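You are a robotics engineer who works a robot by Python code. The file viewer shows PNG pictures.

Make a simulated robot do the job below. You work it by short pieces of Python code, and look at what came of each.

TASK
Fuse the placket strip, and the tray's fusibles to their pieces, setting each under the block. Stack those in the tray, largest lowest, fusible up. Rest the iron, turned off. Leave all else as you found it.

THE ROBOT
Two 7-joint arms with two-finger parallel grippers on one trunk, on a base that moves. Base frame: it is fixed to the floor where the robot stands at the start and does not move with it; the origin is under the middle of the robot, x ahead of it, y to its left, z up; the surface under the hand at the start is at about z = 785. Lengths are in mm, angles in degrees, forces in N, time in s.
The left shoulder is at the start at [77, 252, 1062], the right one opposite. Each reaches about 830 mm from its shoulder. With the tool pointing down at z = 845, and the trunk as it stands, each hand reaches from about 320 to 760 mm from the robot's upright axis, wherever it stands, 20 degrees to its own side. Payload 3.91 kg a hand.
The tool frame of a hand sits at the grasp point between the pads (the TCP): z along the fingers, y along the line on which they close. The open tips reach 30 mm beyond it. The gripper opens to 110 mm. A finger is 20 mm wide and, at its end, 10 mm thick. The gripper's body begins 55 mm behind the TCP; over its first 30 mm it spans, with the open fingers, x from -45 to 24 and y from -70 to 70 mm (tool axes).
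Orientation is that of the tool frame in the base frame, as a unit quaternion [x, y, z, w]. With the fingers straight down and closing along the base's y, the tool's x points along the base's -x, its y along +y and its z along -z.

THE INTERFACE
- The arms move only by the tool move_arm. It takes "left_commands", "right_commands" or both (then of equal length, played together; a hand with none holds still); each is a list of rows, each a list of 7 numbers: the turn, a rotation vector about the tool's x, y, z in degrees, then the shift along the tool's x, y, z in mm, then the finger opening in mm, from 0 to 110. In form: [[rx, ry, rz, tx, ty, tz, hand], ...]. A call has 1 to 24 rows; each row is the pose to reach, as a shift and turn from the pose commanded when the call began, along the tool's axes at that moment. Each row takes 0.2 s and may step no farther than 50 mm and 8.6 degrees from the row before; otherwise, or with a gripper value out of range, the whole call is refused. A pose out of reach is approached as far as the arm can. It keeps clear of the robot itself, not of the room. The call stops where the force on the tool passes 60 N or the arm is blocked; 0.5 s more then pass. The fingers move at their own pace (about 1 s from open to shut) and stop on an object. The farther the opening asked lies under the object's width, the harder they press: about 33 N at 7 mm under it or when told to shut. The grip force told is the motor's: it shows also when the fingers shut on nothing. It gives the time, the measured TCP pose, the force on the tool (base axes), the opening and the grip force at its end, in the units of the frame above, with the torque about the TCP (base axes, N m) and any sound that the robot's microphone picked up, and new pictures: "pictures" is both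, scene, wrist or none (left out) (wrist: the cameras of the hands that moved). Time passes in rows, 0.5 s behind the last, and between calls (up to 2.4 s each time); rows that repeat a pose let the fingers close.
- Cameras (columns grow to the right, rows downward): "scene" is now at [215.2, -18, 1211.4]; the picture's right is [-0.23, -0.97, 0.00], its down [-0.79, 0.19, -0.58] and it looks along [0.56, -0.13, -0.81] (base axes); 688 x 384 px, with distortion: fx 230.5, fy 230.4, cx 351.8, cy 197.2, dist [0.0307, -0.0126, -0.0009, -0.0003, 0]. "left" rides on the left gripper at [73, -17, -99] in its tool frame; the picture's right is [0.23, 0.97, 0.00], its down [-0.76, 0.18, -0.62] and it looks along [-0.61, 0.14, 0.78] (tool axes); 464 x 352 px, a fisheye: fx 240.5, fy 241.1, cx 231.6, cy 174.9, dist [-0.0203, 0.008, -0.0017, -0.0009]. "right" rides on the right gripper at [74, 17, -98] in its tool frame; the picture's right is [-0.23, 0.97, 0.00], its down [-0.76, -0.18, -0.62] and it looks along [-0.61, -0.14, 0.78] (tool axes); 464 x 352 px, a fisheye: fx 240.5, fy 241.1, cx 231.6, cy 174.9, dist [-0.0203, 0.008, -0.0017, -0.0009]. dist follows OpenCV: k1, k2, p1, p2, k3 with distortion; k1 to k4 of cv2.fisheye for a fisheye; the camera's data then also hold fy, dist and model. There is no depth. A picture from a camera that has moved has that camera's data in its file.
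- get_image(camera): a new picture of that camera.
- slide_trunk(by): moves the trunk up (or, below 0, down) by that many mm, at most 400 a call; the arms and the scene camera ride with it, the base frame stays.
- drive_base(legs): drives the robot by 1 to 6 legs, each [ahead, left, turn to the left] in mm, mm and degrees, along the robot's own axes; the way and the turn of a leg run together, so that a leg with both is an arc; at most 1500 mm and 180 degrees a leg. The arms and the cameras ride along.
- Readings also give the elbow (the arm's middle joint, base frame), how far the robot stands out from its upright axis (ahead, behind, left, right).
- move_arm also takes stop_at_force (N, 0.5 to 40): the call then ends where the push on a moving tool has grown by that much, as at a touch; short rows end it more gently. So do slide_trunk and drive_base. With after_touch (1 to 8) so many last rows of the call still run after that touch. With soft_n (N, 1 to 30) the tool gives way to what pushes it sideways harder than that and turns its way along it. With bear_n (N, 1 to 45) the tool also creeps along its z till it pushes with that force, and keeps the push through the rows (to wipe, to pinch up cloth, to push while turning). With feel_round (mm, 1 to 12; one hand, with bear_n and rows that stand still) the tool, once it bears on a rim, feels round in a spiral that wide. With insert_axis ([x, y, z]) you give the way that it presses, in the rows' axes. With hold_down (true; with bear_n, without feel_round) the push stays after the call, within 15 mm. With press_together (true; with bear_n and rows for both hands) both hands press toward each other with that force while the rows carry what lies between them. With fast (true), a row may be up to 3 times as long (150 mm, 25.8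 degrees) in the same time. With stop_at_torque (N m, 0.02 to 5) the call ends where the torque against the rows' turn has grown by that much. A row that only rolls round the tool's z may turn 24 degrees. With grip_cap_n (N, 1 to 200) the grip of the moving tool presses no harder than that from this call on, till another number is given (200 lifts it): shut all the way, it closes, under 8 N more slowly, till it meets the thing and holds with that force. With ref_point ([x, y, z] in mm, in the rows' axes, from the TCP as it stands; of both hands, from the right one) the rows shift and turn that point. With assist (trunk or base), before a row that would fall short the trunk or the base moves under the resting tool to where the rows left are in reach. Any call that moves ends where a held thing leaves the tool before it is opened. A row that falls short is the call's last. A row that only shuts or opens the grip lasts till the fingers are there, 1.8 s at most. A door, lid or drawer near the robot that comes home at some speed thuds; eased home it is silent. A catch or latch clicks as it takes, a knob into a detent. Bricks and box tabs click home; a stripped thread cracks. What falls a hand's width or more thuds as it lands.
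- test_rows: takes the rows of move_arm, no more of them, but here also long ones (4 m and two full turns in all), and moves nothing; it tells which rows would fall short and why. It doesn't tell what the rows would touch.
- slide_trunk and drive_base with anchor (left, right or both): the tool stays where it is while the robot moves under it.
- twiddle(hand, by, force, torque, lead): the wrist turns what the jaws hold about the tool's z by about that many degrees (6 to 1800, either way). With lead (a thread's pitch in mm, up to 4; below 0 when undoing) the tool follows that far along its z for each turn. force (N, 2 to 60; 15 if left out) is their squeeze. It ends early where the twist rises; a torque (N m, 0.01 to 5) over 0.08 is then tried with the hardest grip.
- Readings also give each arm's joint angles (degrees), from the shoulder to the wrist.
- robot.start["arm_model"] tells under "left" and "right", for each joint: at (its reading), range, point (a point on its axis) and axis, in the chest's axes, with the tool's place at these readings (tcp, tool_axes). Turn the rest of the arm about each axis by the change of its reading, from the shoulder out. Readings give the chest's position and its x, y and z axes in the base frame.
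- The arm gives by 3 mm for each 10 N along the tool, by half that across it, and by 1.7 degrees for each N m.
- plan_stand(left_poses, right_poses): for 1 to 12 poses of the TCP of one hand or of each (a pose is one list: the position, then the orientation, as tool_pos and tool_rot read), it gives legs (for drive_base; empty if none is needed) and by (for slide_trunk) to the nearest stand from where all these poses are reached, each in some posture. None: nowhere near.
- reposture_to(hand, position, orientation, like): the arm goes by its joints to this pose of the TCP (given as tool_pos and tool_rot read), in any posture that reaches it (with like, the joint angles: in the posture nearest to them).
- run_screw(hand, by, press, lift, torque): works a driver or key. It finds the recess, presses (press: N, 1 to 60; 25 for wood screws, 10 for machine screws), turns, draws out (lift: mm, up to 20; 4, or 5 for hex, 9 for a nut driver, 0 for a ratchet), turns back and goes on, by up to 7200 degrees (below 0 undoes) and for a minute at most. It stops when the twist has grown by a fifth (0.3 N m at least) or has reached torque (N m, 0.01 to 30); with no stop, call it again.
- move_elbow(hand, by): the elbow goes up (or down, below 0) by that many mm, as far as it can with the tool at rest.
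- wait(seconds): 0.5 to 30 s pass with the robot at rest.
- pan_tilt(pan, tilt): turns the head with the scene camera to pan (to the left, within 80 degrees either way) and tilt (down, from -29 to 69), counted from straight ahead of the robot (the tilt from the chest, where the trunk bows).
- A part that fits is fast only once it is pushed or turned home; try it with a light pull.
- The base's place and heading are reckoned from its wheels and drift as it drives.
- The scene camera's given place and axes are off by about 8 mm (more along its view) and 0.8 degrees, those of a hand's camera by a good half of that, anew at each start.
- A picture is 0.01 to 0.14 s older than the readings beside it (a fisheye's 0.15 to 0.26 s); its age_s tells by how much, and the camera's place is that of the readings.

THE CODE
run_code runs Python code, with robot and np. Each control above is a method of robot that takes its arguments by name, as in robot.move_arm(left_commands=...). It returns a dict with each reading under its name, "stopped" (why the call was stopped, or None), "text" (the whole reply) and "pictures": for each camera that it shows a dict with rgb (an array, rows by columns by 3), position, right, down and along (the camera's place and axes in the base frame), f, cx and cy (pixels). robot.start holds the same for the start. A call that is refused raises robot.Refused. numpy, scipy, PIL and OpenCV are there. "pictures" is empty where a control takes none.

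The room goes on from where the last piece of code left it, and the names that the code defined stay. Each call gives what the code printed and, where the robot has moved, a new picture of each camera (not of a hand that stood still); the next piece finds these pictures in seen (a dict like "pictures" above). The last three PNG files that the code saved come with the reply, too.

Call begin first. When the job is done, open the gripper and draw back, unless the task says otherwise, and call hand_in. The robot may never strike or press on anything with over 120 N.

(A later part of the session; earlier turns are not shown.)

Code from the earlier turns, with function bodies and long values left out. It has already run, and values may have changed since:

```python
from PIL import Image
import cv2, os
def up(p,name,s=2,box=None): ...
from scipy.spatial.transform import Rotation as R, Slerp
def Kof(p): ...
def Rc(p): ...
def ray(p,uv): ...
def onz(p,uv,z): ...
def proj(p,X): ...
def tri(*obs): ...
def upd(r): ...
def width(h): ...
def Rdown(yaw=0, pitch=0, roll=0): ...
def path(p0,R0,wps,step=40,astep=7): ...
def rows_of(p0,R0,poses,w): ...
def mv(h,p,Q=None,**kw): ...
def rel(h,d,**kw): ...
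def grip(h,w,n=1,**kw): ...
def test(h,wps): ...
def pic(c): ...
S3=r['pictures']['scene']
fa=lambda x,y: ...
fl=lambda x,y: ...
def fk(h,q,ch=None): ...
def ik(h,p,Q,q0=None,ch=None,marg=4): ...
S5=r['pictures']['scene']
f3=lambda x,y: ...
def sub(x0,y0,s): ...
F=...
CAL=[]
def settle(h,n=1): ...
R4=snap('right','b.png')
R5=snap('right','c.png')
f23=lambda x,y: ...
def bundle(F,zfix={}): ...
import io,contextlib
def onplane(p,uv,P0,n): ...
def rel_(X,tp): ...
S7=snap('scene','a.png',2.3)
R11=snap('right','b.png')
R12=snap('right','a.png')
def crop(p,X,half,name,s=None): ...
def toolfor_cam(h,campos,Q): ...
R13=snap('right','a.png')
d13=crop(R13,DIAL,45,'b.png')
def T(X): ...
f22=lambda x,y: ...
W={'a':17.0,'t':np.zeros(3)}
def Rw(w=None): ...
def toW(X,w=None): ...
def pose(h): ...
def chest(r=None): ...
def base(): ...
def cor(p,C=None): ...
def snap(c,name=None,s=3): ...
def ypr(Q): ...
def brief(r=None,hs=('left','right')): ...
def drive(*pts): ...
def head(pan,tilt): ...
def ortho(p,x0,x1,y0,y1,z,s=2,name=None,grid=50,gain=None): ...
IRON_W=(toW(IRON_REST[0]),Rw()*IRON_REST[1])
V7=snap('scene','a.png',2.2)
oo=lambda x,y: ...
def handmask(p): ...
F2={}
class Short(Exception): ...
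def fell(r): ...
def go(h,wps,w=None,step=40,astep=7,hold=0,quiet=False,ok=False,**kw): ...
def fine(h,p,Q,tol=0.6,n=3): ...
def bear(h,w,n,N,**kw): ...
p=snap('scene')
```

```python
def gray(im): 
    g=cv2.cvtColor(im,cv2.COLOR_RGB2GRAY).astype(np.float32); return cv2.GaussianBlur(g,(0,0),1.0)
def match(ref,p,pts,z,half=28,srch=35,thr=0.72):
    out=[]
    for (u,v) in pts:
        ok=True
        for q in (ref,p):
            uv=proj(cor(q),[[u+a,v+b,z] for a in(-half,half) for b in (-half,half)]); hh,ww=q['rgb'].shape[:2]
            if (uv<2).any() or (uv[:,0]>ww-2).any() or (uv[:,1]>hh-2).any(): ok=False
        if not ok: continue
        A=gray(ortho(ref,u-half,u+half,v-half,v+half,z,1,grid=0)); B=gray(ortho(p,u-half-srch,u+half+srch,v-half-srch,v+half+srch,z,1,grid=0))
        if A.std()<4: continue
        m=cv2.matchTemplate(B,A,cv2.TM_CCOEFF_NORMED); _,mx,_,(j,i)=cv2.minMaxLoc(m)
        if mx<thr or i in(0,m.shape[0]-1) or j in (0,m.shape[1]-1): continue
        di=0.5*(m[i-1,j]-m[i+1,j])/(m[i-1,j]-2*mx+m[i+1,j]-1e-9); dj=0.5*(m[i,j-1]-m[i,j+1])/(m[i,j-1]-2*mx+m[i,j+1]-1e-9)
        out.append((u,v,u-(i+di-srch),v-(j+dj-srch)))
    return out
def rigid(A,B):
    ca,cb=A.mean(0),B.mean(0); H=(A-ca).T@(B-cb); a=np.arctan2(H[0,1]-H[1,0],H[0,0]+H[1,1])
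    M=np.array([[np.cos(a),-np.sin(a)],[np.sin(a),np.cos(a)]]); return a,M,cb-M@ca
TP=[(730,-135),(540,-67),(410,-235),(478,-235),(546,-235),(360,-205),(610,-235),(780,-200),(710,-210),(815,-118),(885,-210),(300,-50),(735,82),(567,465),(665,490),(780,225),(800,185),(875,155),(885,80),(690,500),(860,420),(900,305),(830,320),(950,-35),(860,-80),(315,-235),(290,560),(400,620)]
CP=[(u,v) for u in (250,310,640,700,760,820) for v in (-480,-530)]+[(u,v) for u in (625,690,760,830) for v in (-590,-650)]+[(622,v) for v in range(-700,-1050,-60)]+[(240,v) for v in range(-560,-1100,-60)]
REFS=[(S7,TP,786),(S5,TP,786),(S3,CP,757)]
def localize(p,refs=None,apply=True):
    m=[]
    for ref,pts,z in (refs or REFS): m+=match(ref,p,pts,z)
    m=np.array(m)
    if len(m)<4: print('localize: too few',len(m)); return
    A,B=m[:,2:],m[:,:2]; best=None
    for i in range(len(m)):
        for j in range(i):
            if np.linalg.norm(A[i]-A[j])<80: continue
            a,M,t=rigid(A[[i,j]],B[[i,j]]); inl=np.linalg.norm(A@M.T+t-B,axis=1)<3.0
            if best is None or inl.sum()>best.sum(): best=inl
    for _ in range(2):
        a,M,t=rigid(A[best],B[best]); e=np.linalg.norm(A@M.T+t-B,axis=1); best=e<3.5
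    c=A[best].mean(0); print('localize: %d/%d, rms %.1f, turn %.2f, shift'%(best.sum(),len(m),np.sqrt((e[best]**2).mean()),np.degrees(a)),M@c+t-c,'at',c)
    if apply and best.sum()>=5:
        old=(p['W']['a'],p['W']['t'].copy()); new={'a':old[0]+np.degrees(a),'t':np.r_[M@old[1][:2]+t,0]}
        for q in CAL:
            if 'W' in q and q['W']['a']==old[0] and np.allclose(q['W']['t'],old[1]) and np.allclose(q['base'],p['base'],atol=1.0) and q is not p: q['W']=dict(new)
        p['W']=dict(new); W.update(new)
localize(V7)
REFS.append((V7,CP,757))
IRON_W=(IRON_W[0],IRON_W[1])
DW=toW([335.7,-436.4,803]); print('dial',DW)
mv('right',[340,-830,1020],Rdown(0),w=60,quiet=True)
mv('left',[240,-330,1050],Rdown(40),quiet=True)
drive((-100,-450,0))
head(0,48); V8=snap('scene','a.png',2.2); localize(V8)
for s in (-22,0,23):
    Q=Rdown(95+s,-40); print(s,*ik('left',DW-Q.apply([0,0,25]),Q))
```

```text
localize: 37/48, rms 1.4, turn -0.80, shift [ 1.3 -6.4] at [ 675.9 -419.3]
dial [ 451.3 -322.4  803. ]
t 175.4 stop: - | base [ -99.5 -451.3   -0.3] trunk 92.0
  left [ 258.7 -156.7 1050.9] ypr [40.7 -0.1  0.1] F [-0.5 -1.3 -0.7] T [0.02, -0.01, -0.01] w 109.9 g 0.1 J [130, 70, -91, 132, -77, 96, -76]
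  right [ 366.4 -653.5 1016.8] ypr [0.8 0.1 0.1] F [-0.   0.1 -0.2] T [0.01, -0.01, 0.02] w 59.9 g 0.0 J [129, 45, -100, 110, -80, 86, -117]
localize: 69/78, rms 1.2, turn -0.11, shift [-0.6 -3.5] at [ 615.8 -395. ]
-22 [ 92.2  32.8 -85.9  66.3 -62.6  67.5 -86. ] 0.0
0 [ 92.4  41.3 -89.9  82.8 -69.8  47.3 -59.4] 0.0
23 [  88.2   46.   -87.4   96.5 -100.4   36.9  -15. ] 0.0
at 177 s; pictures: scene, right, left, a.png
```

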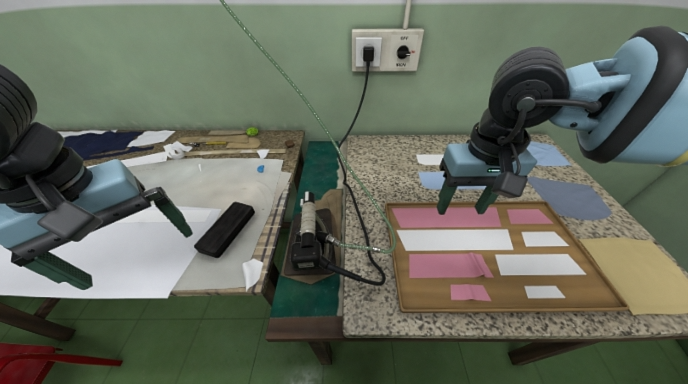

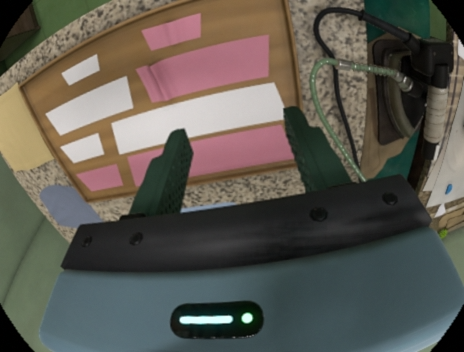

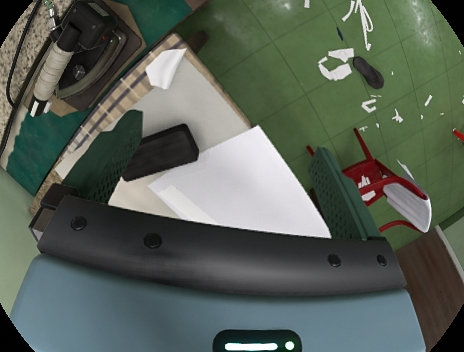

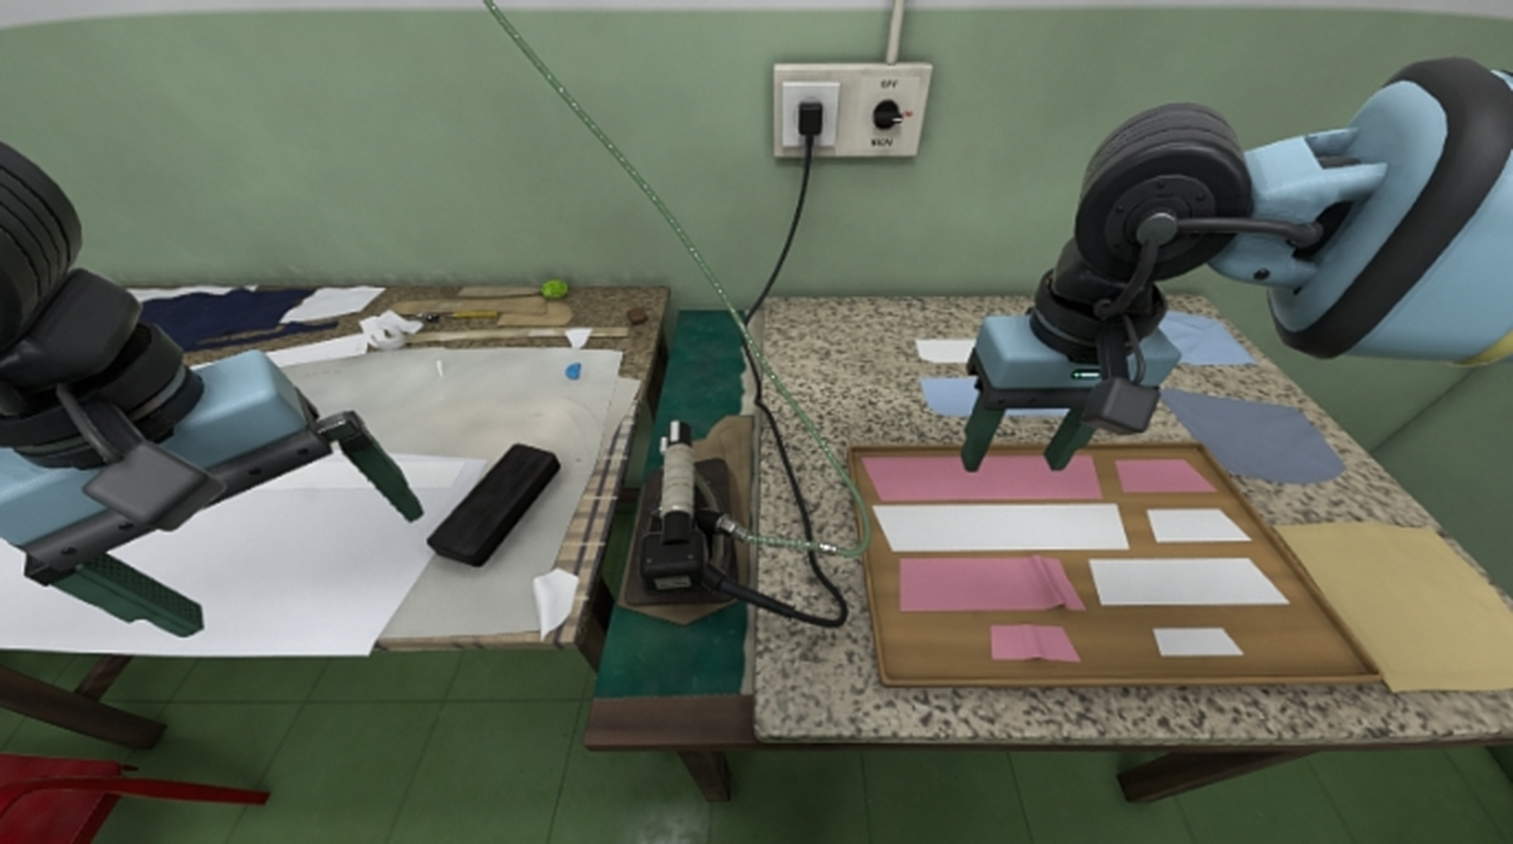

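```python
print('dial',tri((cor(R13),d13(505,477)),(cor(R12),f3(711,197)),(cor(R11),f3(637,248))))
mv('left',[450,-160,950],Rdown(10),hold=2,quiet=True); L5=snap('left','a.png')
mv('left',[470,-200,950],Rdown(95),w=40,hold=2,quiet=True); L6=snap('left','b.png')
Q=Rdown(95,-40); mv('left',DW-Q.apply([0,0,90]),Q,hold=2); L7=snap('left','c.png')
```

```text
dial (array([ 448.9, -319.6,  799.4]), [1.0, 1.2, 0.9])
t 183.3 stop: - | base [-100.2 -453.    -0.3] trunk 92.0
  left [ 446.2 -266.6  871.9] ypr [ 94.7 -39.8   0.1] F [ 0.9 -0.6  0.3] T [-0.04, -0.01, -0.03] w 40.1 g 0.2 J [94, 48, -83, 88, -70, 55, -58]
at 183 s; pictures: scene, left, a.png, b.png, c.png
```

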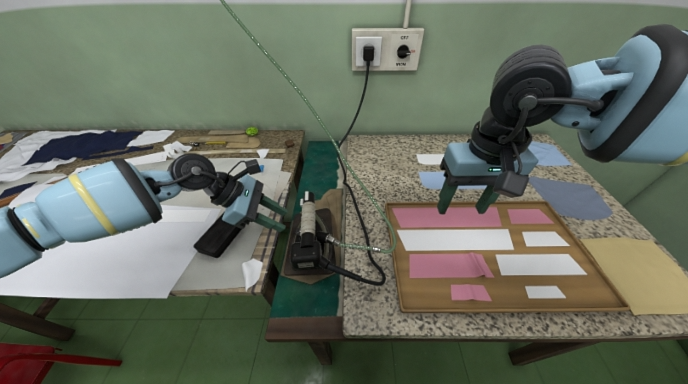

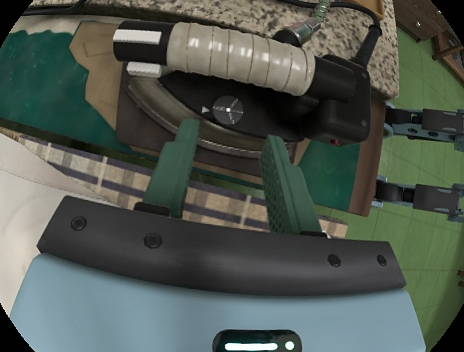

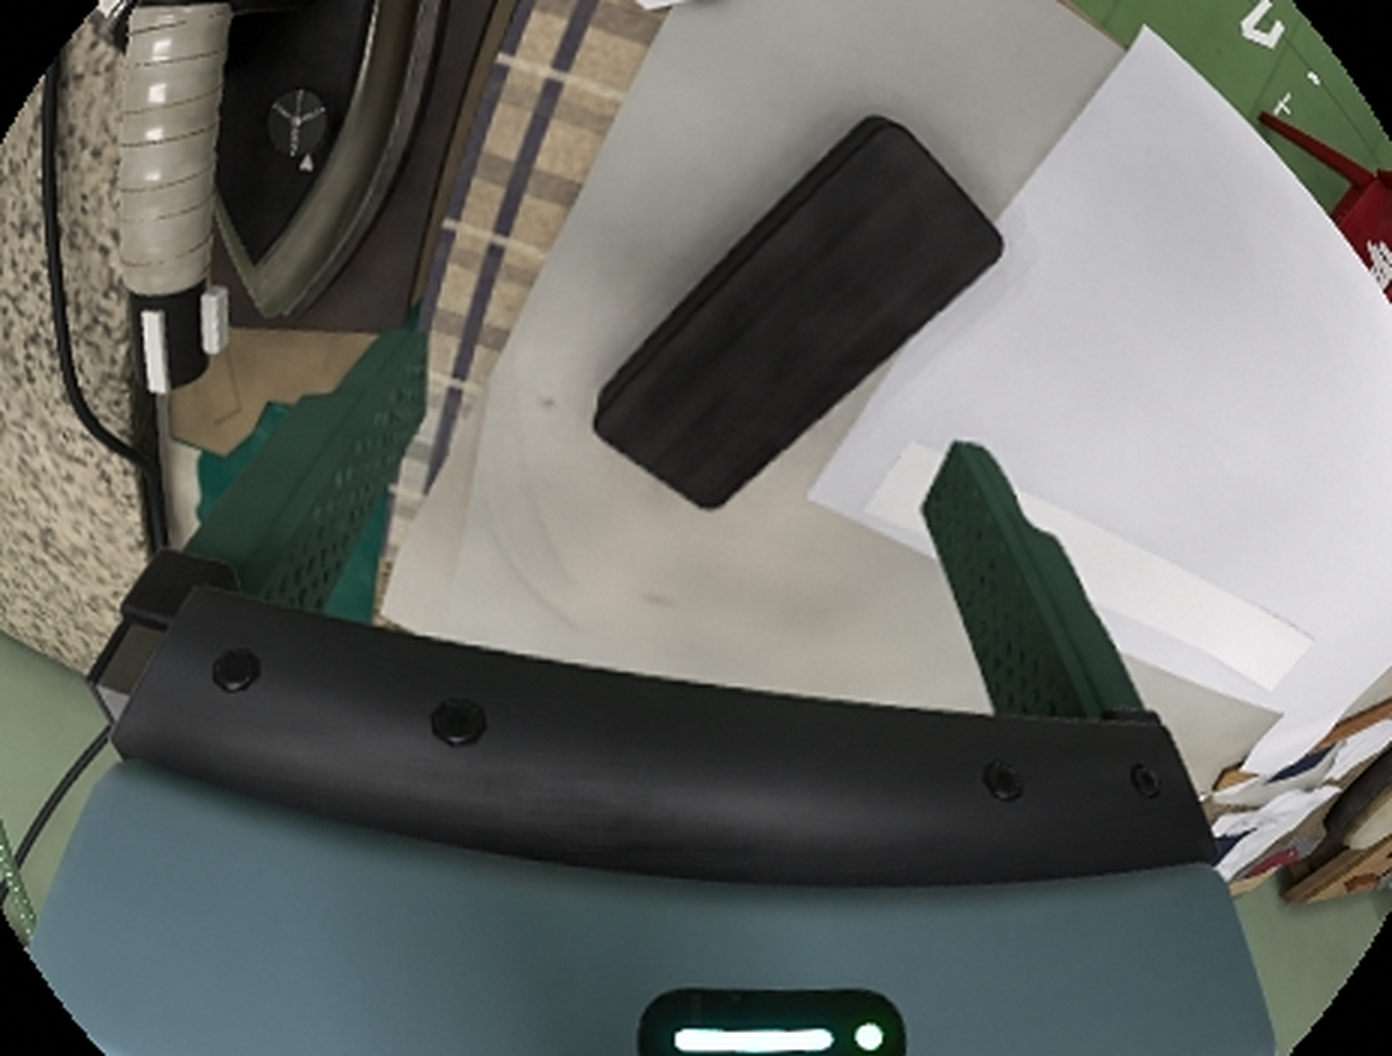

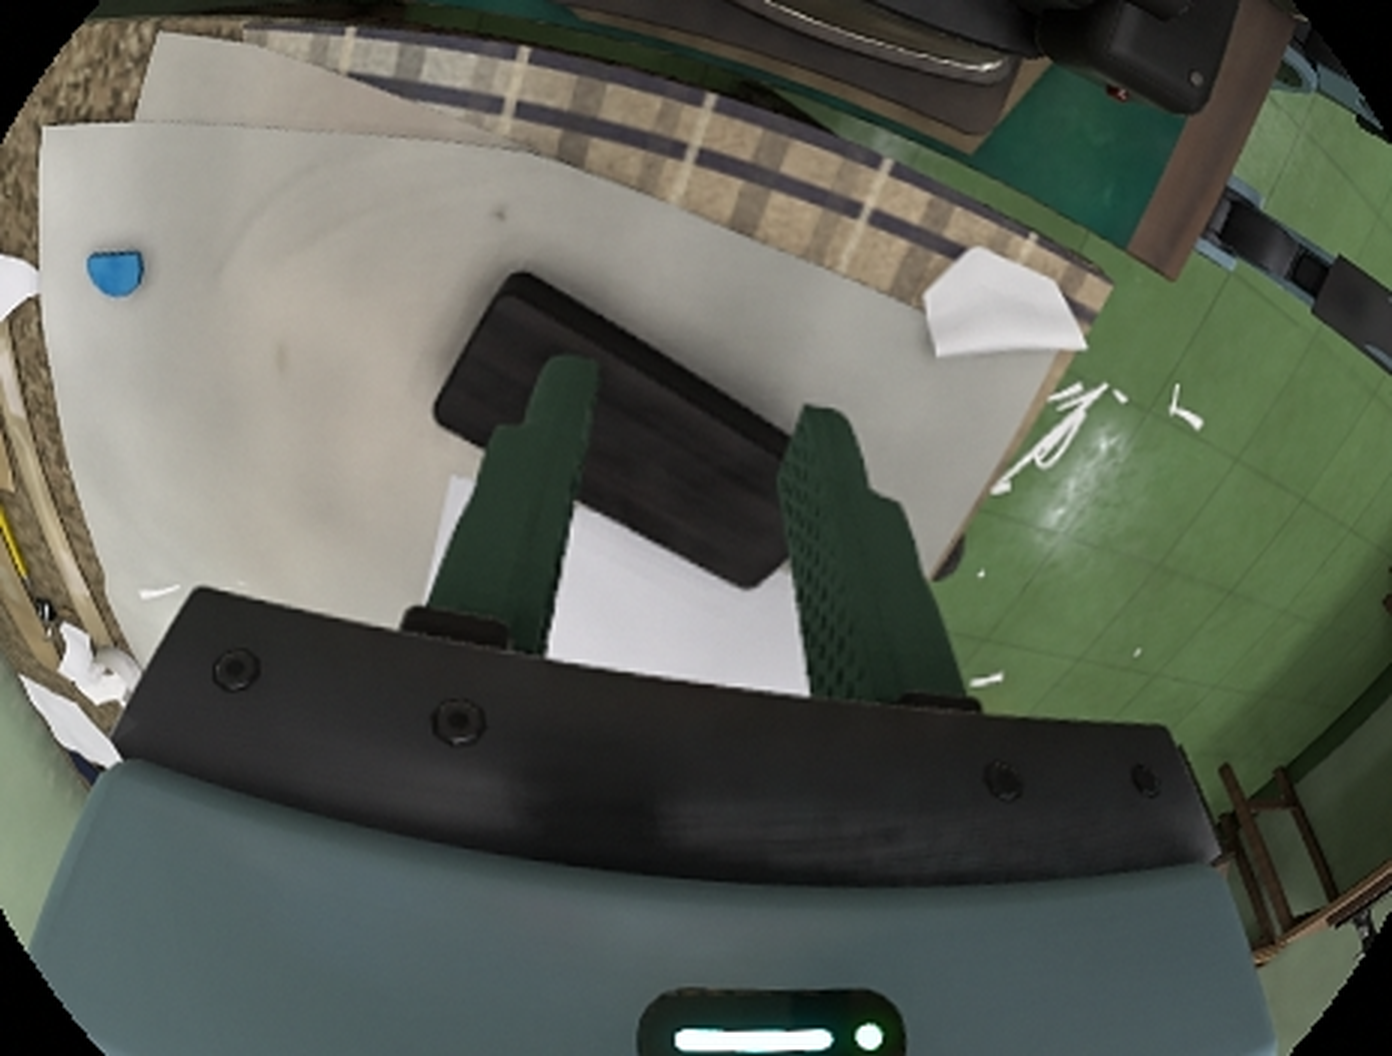

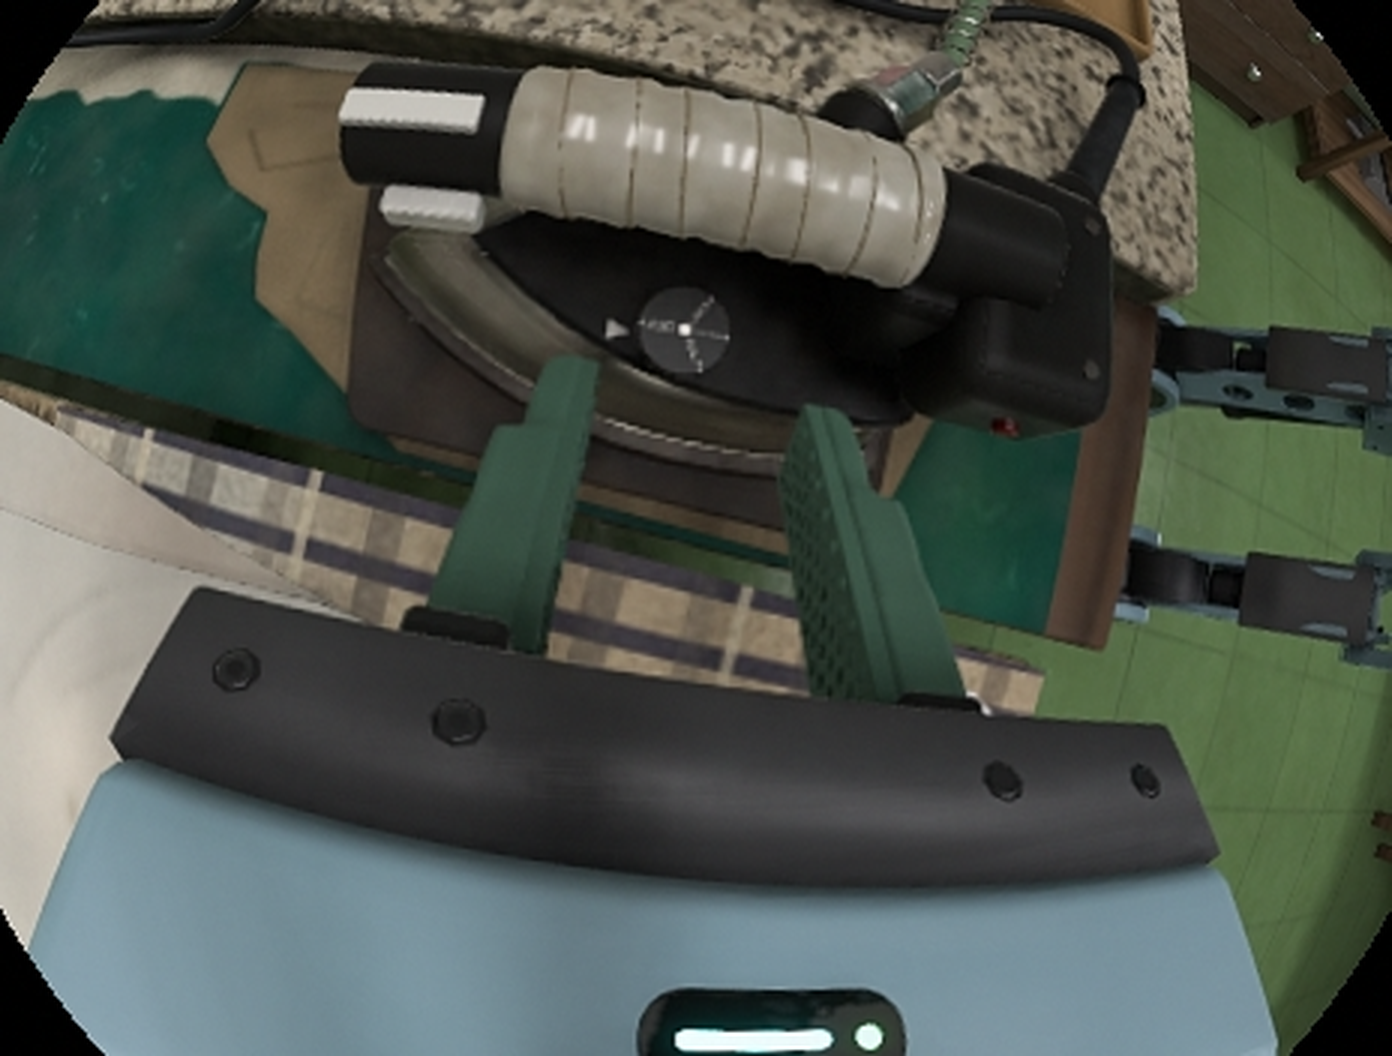

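```python
add={'st1':[(L5,(499,58)),(L6,(888,160))],'st2':[(L5,(444,224)),(L6,(712,94)),(L7,(748,587))],'st3':[(L6,(526,47)),(L7,(317,471))],
'spot':[(L5,(548,403)),(L6,(499,212))],'cloth corner':[(L5,(808,495)),(L6,(451,476))],'scrap1':[(L6,(923,298))],'scrap2':[(L6,(937,357))],
'strip fr':[(L5,(864,511))],'strip nr':[(L5,(913,442))],'card notch':[(L7,(267,213))],'card c2':[(L7,(256,296))],'card c3':[(L7,(207,141)),(L5,(222,456))],
'dialR':[(L5,(296,122)),(L7,(684,329)),(R12,(711,197)),(R11,(637,248))],'markR':[(L5,(306,163)),(L7,(615,328)),(R12,(767,178)),(R13,(717,42))],
'screw1R':[(L7,(1091,371)),(L6,(1196,78)),(R13,(113,299)),(R12,(374,333)),(R11,(697,529))],'screw2R':[(L7,(1093,227)),(R13,(208,471)),(R12,(428,451)),(R11,(807,511))]}
for k,v in add.items(): F.setdefault(k,[]).extend([(p,f3(*uv)) for p,uv in v])
F['dialR'].append((R13,d13(505,477)))
F2={k:[(p,uv) for p,uv in v if np.linalg.norm(proj(cor(p),tri(*[(cor(a),b) for a,b in v])[0])[0]-uv)<2.5] for k,v in F2.items()}
F2={k:v for k,v in F2.items() if len(v)>=2}
FF=dict(F); FF.update(F2)
buf=io.StringIO()
with contextlib.redirect_stdout(buf): X=bundle(FF,{k:(761,0.7) for k in F2})
print('\n'.join(l for l in buf.getvalue().split('\n') if l.split(' [')[0] in list(add)+['scene','left','right']))
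print(tri((cor(L5),f3(296,122)),(cor(L7),f3(684,329))))
ims=[ortho(p,380,580,-220,-40,z,3.2,grid=20) for p,z in ((L5,818),(R5,818),(R4,818))]; Image.fromarray(np.hstack(ims)).save('a.png')
ortho(L7,420,490,-355,-285,X['dialR'][2],12,'b.png',grid=10)
```

```text
scene [0.92, -0.08, 0.07, 6.09, 2.26, 7.97]
left [0.15, -0.13, 0.22, 3.84, 0.49, 0.89]
right [-0.18, -0.09, -0.44, -2.2, 6.5, 0.3]
card notch [ 632.3 -350.3  728.4] [0.8, 0.3, 0.3, 0.5, 1.2]
card c2 [ 620.  -312.8  729.5] [0.8, 0.4, 0.2, 0.2, 0.4, 2.0]
card c3 [ 692.1 -387.1  718.9] [0.8, 0.4, 0.1, 1.0, 0.1]
spot [ 540.3 -190.3  785.5] [0.4, 0.0, 0.3, 0.7, 0.5, 1.8, 0.7]
scrap1 [ 377.4 -209.9  787.9] [0.2, 0.7, 0.6, 0.6, 0.4, 0.5, 1.1]
scrap2 [ 359.7 -187.8  786.9] [0.8, 0.3, 0.4, 0.8, 1.0, 0.4]
st1 [ 411.  -253.4  783.2] [0.3, 0.4, 0.3, 0.4, 0.5, 0.3, 2.7, 0.5]
st2 [ 478.7 -253.6  782.9] [0.4, 0.2, 0.1, 0.7, 0.2, 1.0, 1.8, 0.6, 76.3]
st3 [ 546.8 -253.9  783.7] [0.8, 0.5, 0.3, 0.3, 0.3, 0.8, 0.7, 0.7]
cloth corner [540.1 -66.9 786.9] [0.3, 0.1, 0.2, 0.3, 0.3, 0.9, 1.4, 0.7]
strip fr [535.9 -37.8 787.1] [0.3, 1.6, 0.4]
strip nr [493.3 -38.7 788.5] [1.3, 0.2, 0.2, 0.3, 1.1]
dialR [ 449.2 -319.1  799. ] [1.9, 1.3, 1.9, 0.5, 1.0]
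markR [ 468.5 -317.4  788.4] [2.5, 1.0, 1.6, 0.3]
screw1R [ 350.9 -329.6  849.7] [0.6, 1.4, 0.4, 2.5, 1.3]
screw2R [ 354.2 -372.   849.3] [0.5, 1.1, 1.6, 1.2]
(array([ 450.6, -320.2,  794.8]), [1.3, 1.3])
at 183 s; pictures: a.png, b.png
```

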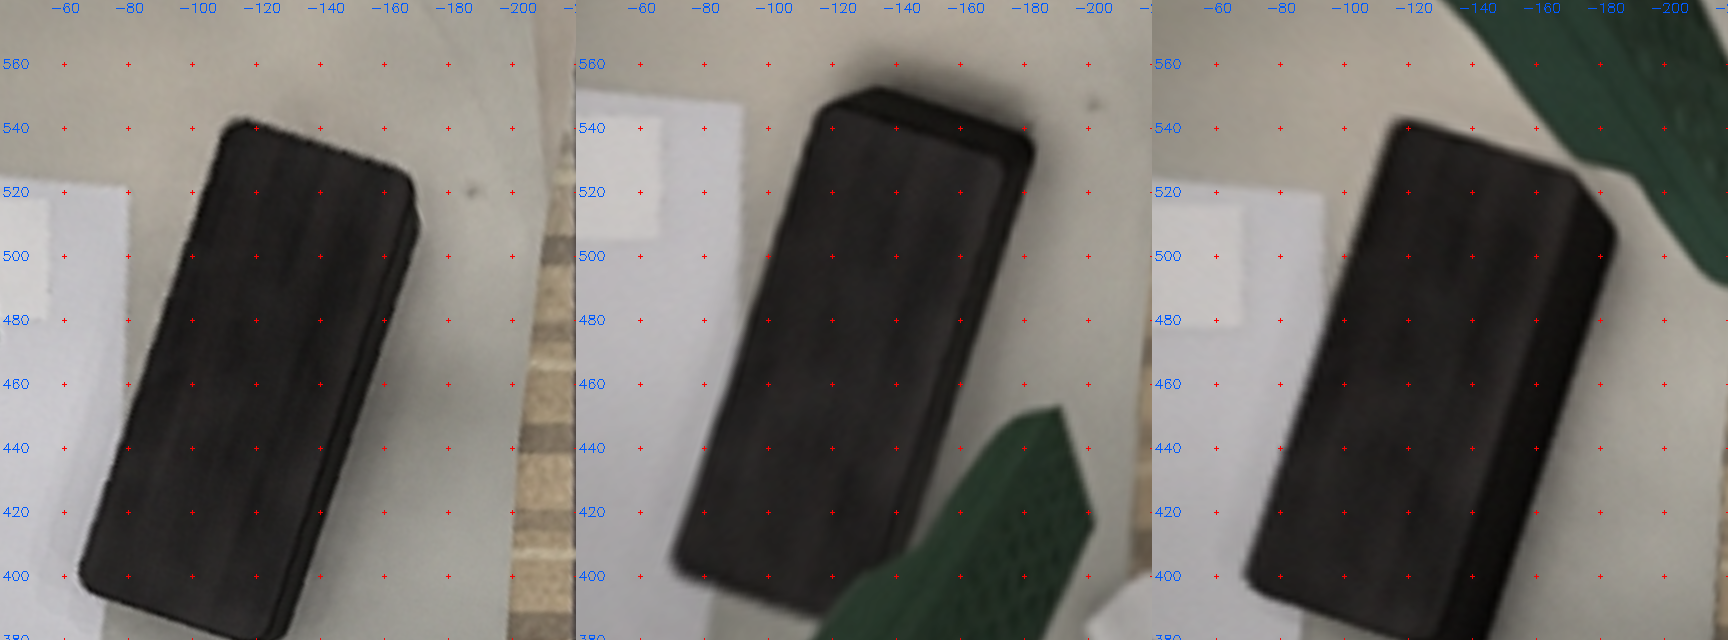

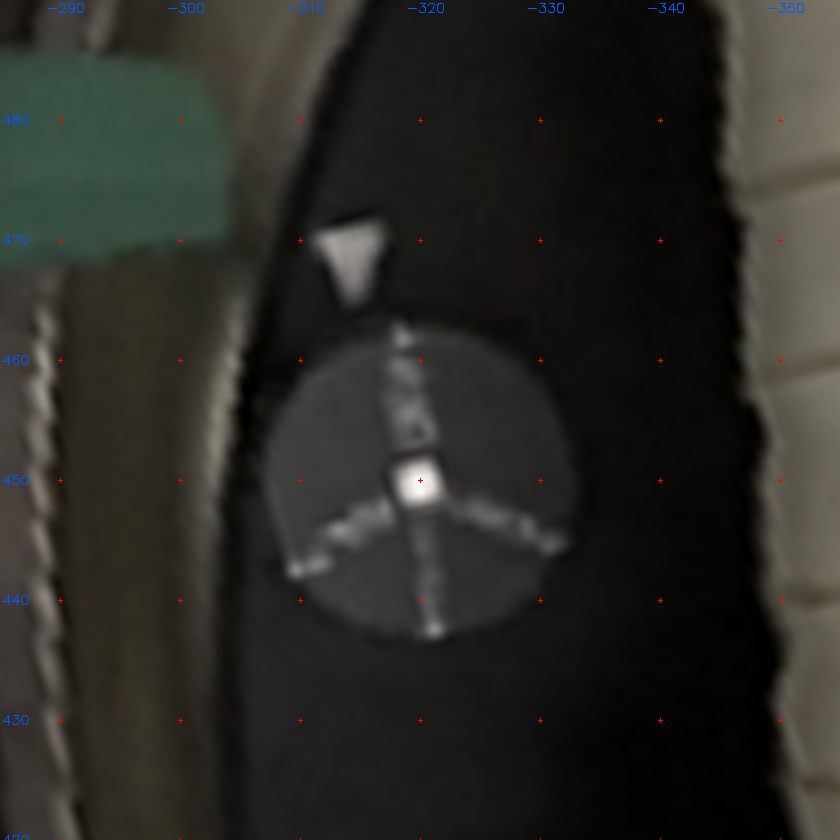

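```python
F['st2']=[o for o in F['st2'] if o[0] is not L7]
DC=np.array([449.8,-320,797.])
Q=Rdown(117,-38)
mv('left',DC-Q.apply([0,0,60]),Q,w=37,hold=1,quiet=True)
fine('left',DC-Q.apply([0,0,45]),Q,n=2); p=snap('left','a.png')
print(p['tq'].inv().apply(DC-p['tp']))
r=mv('left',DC-Q.apply([0,0,23]),Q,stop_at_force=2,step=4); p=snap('left','b.png')
print(p['tq'].inv().apply(DC-p['tp']))
```

```text
t 185.8 stop: - | base [-100.2 -453.    -0.3] trunk 92.0
  left [ 438.6 -295.2  833.3] ypr [117.1 -37.7   0.1] F [-0.  -0.2  0.1] T [0.0, 0.02, 0.04] w 37.3 g 0.1 J [94, 48, -93, 98, -96, 37, -16]
[-0.7  1.3 45.4]
t 187.4 stop: - | base [-100.2 -453.    -0.3] trunk 92.0
  left [ 442.5 -307.3  816.5] ypr [116.9 -38.1  -0.3] F [-0.3  1.   0.1] T [0.01, -0.01, 0.01] w 37.3 g 0.1 J [92, 45, -93, 96, -99, 36, -15]
[-0.5 -0.7 24.3]
at 187 s; pictures: scene, left, a.png, b.png
```

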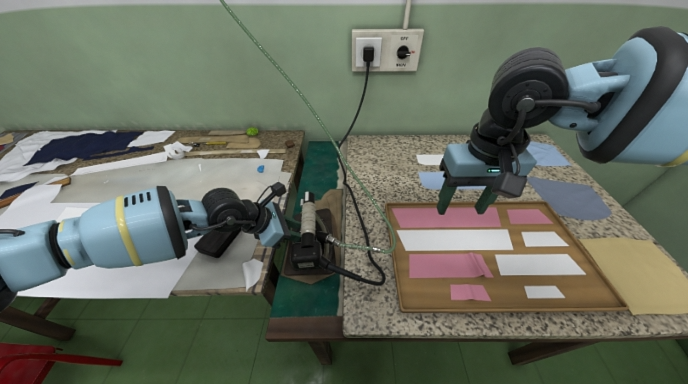

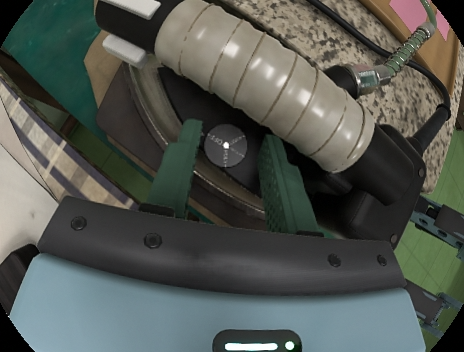

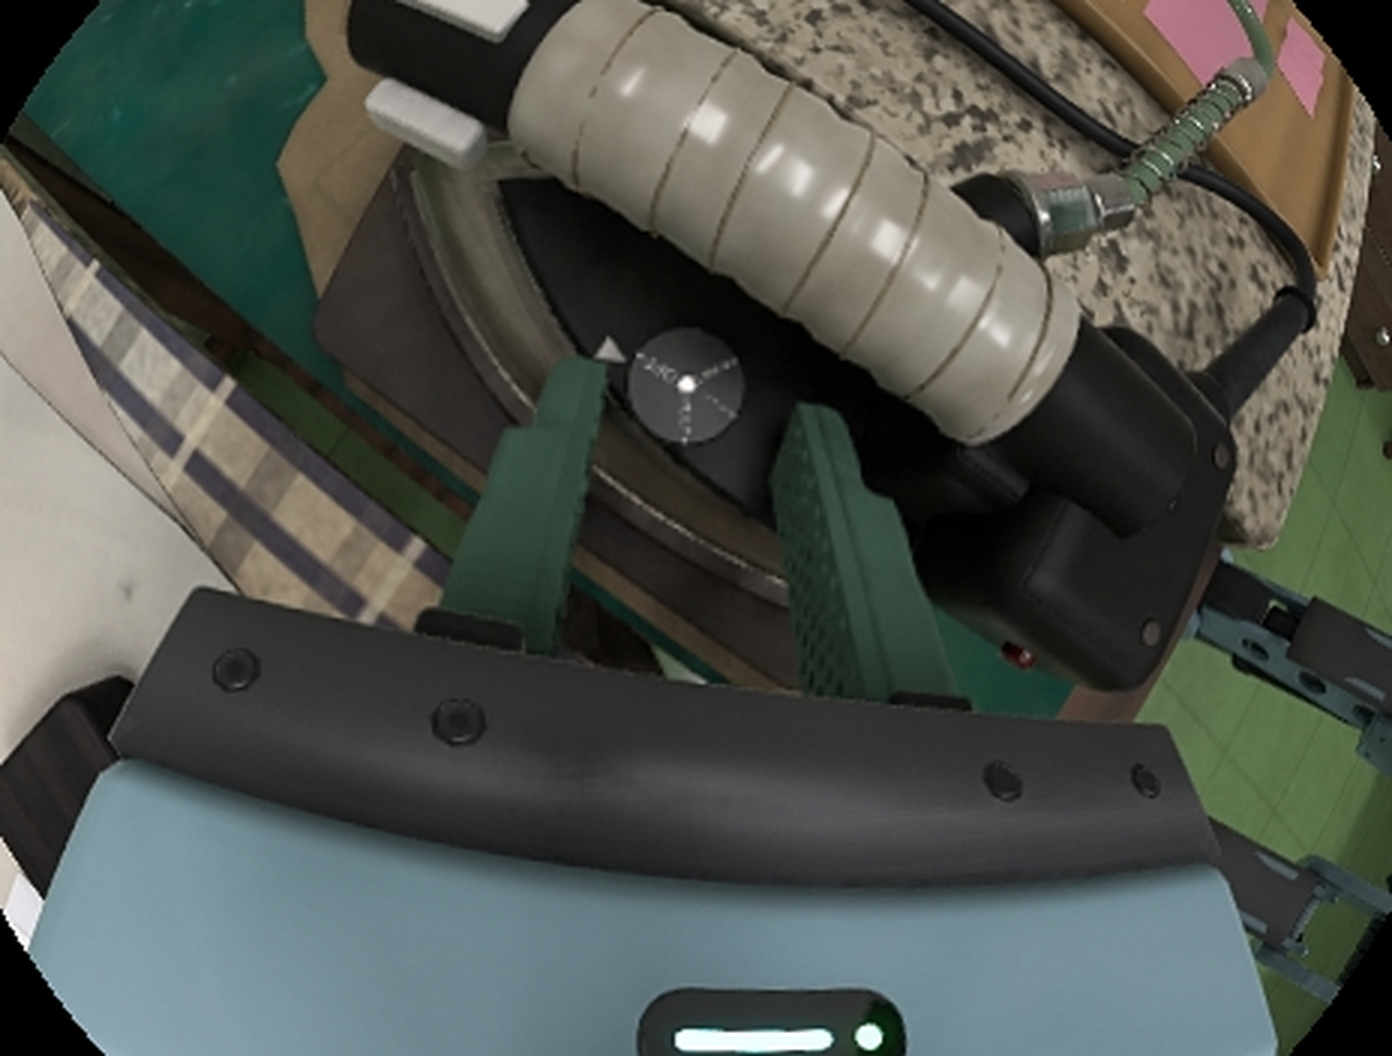

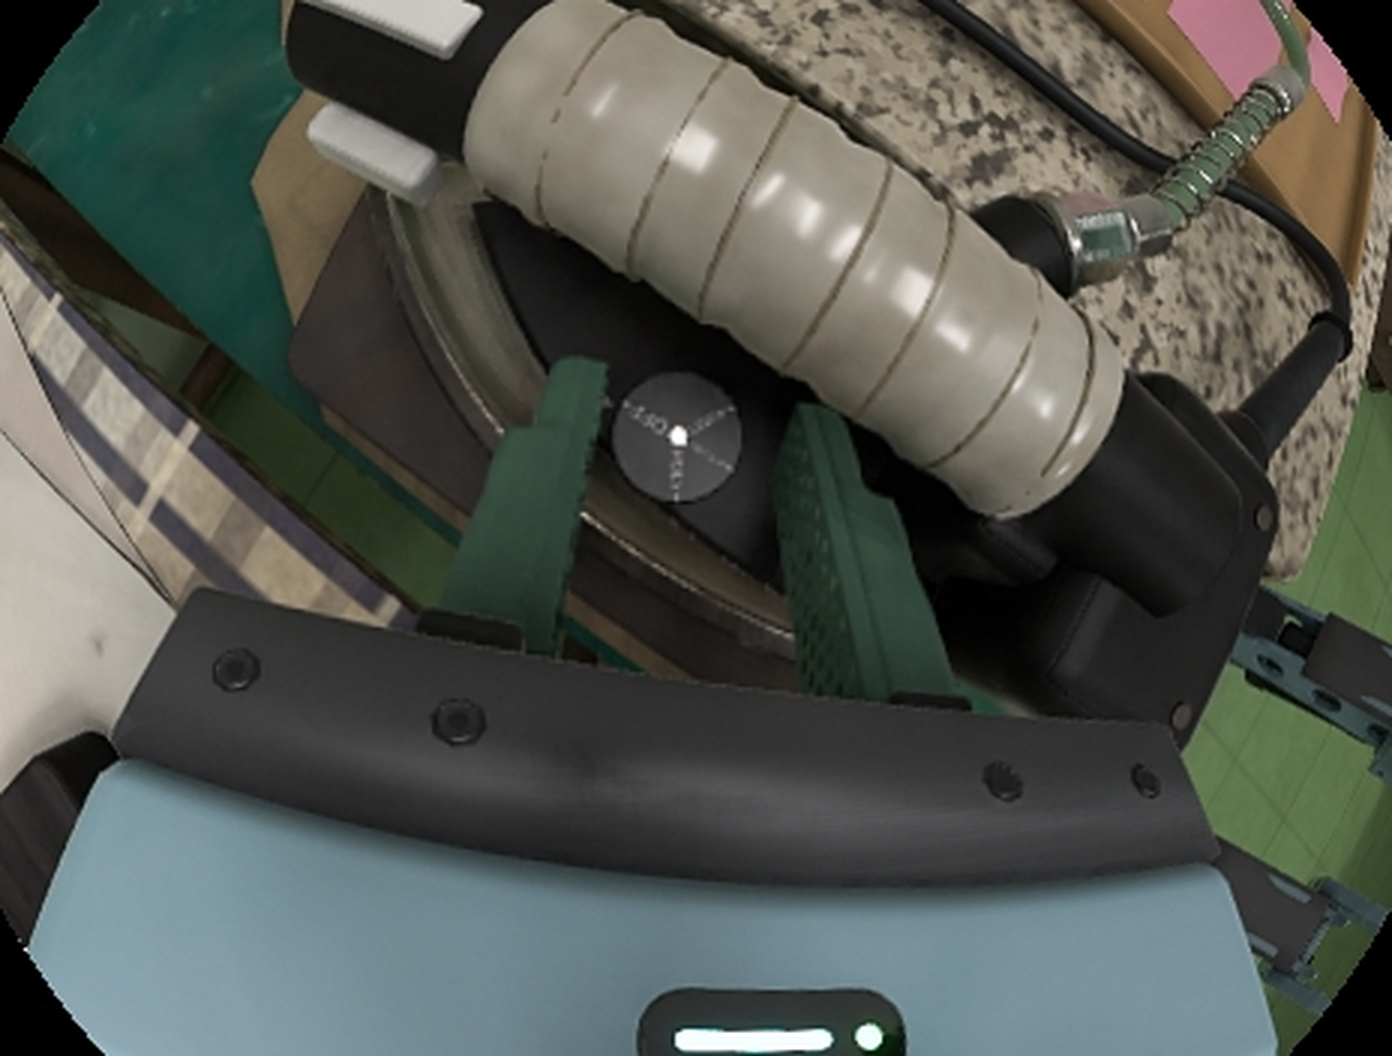

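```python
print(onz(cor(p),f3(679,436),798))
r=grip('left',0,3,grip_cap_n=14)
def swing(h,C,deg,n=9,**kw):
    p0,Q0=pose(h); wps=[]
    for i in range(1,n+1):
        Rz=R.from_euler('z',deg*i/n,degrees=True); wps.append((C+Rz.apply(p0-C),Rz*Q0))
    return go(h,wps,hold=1,**kw)
p=snap('left','a.png'); C=onz(cor(p),f3(679,436),798)
if 20<width('left')<30:
    swing('left',DC,-45,stop_at_force=12); p=snap('left','b.png')
```

```text
[ 449.4 -319.8  798. ]
t 188.8 stop: - | base [-100.2 -453.    -0.3] trunk 92.0
  left [ 444.6 -307.7  816. ] ypr [116.9 -38.3  -0.5] F [ 2.8  0.9 -0.3] T [-0.02, 0.07, 0.01] w 26.9 g 12.0 J [92, 45, -93, 95, -98, 35, -16]
t 191.1 stop: - | base [-100.2 -453.    -0.4] trunk 92.0
  left [ 454.5 -305.6  814.2] ypr [ 71.9 -38.4  -0.3] F [4. 2. 0.] T [0.06, -0.02, 0.06] w 26.9 g 11.9 J [90, 32, -83, 66, -66, 69, -86]
at 191 s; pictures: scene, left, a.png, b.png
```

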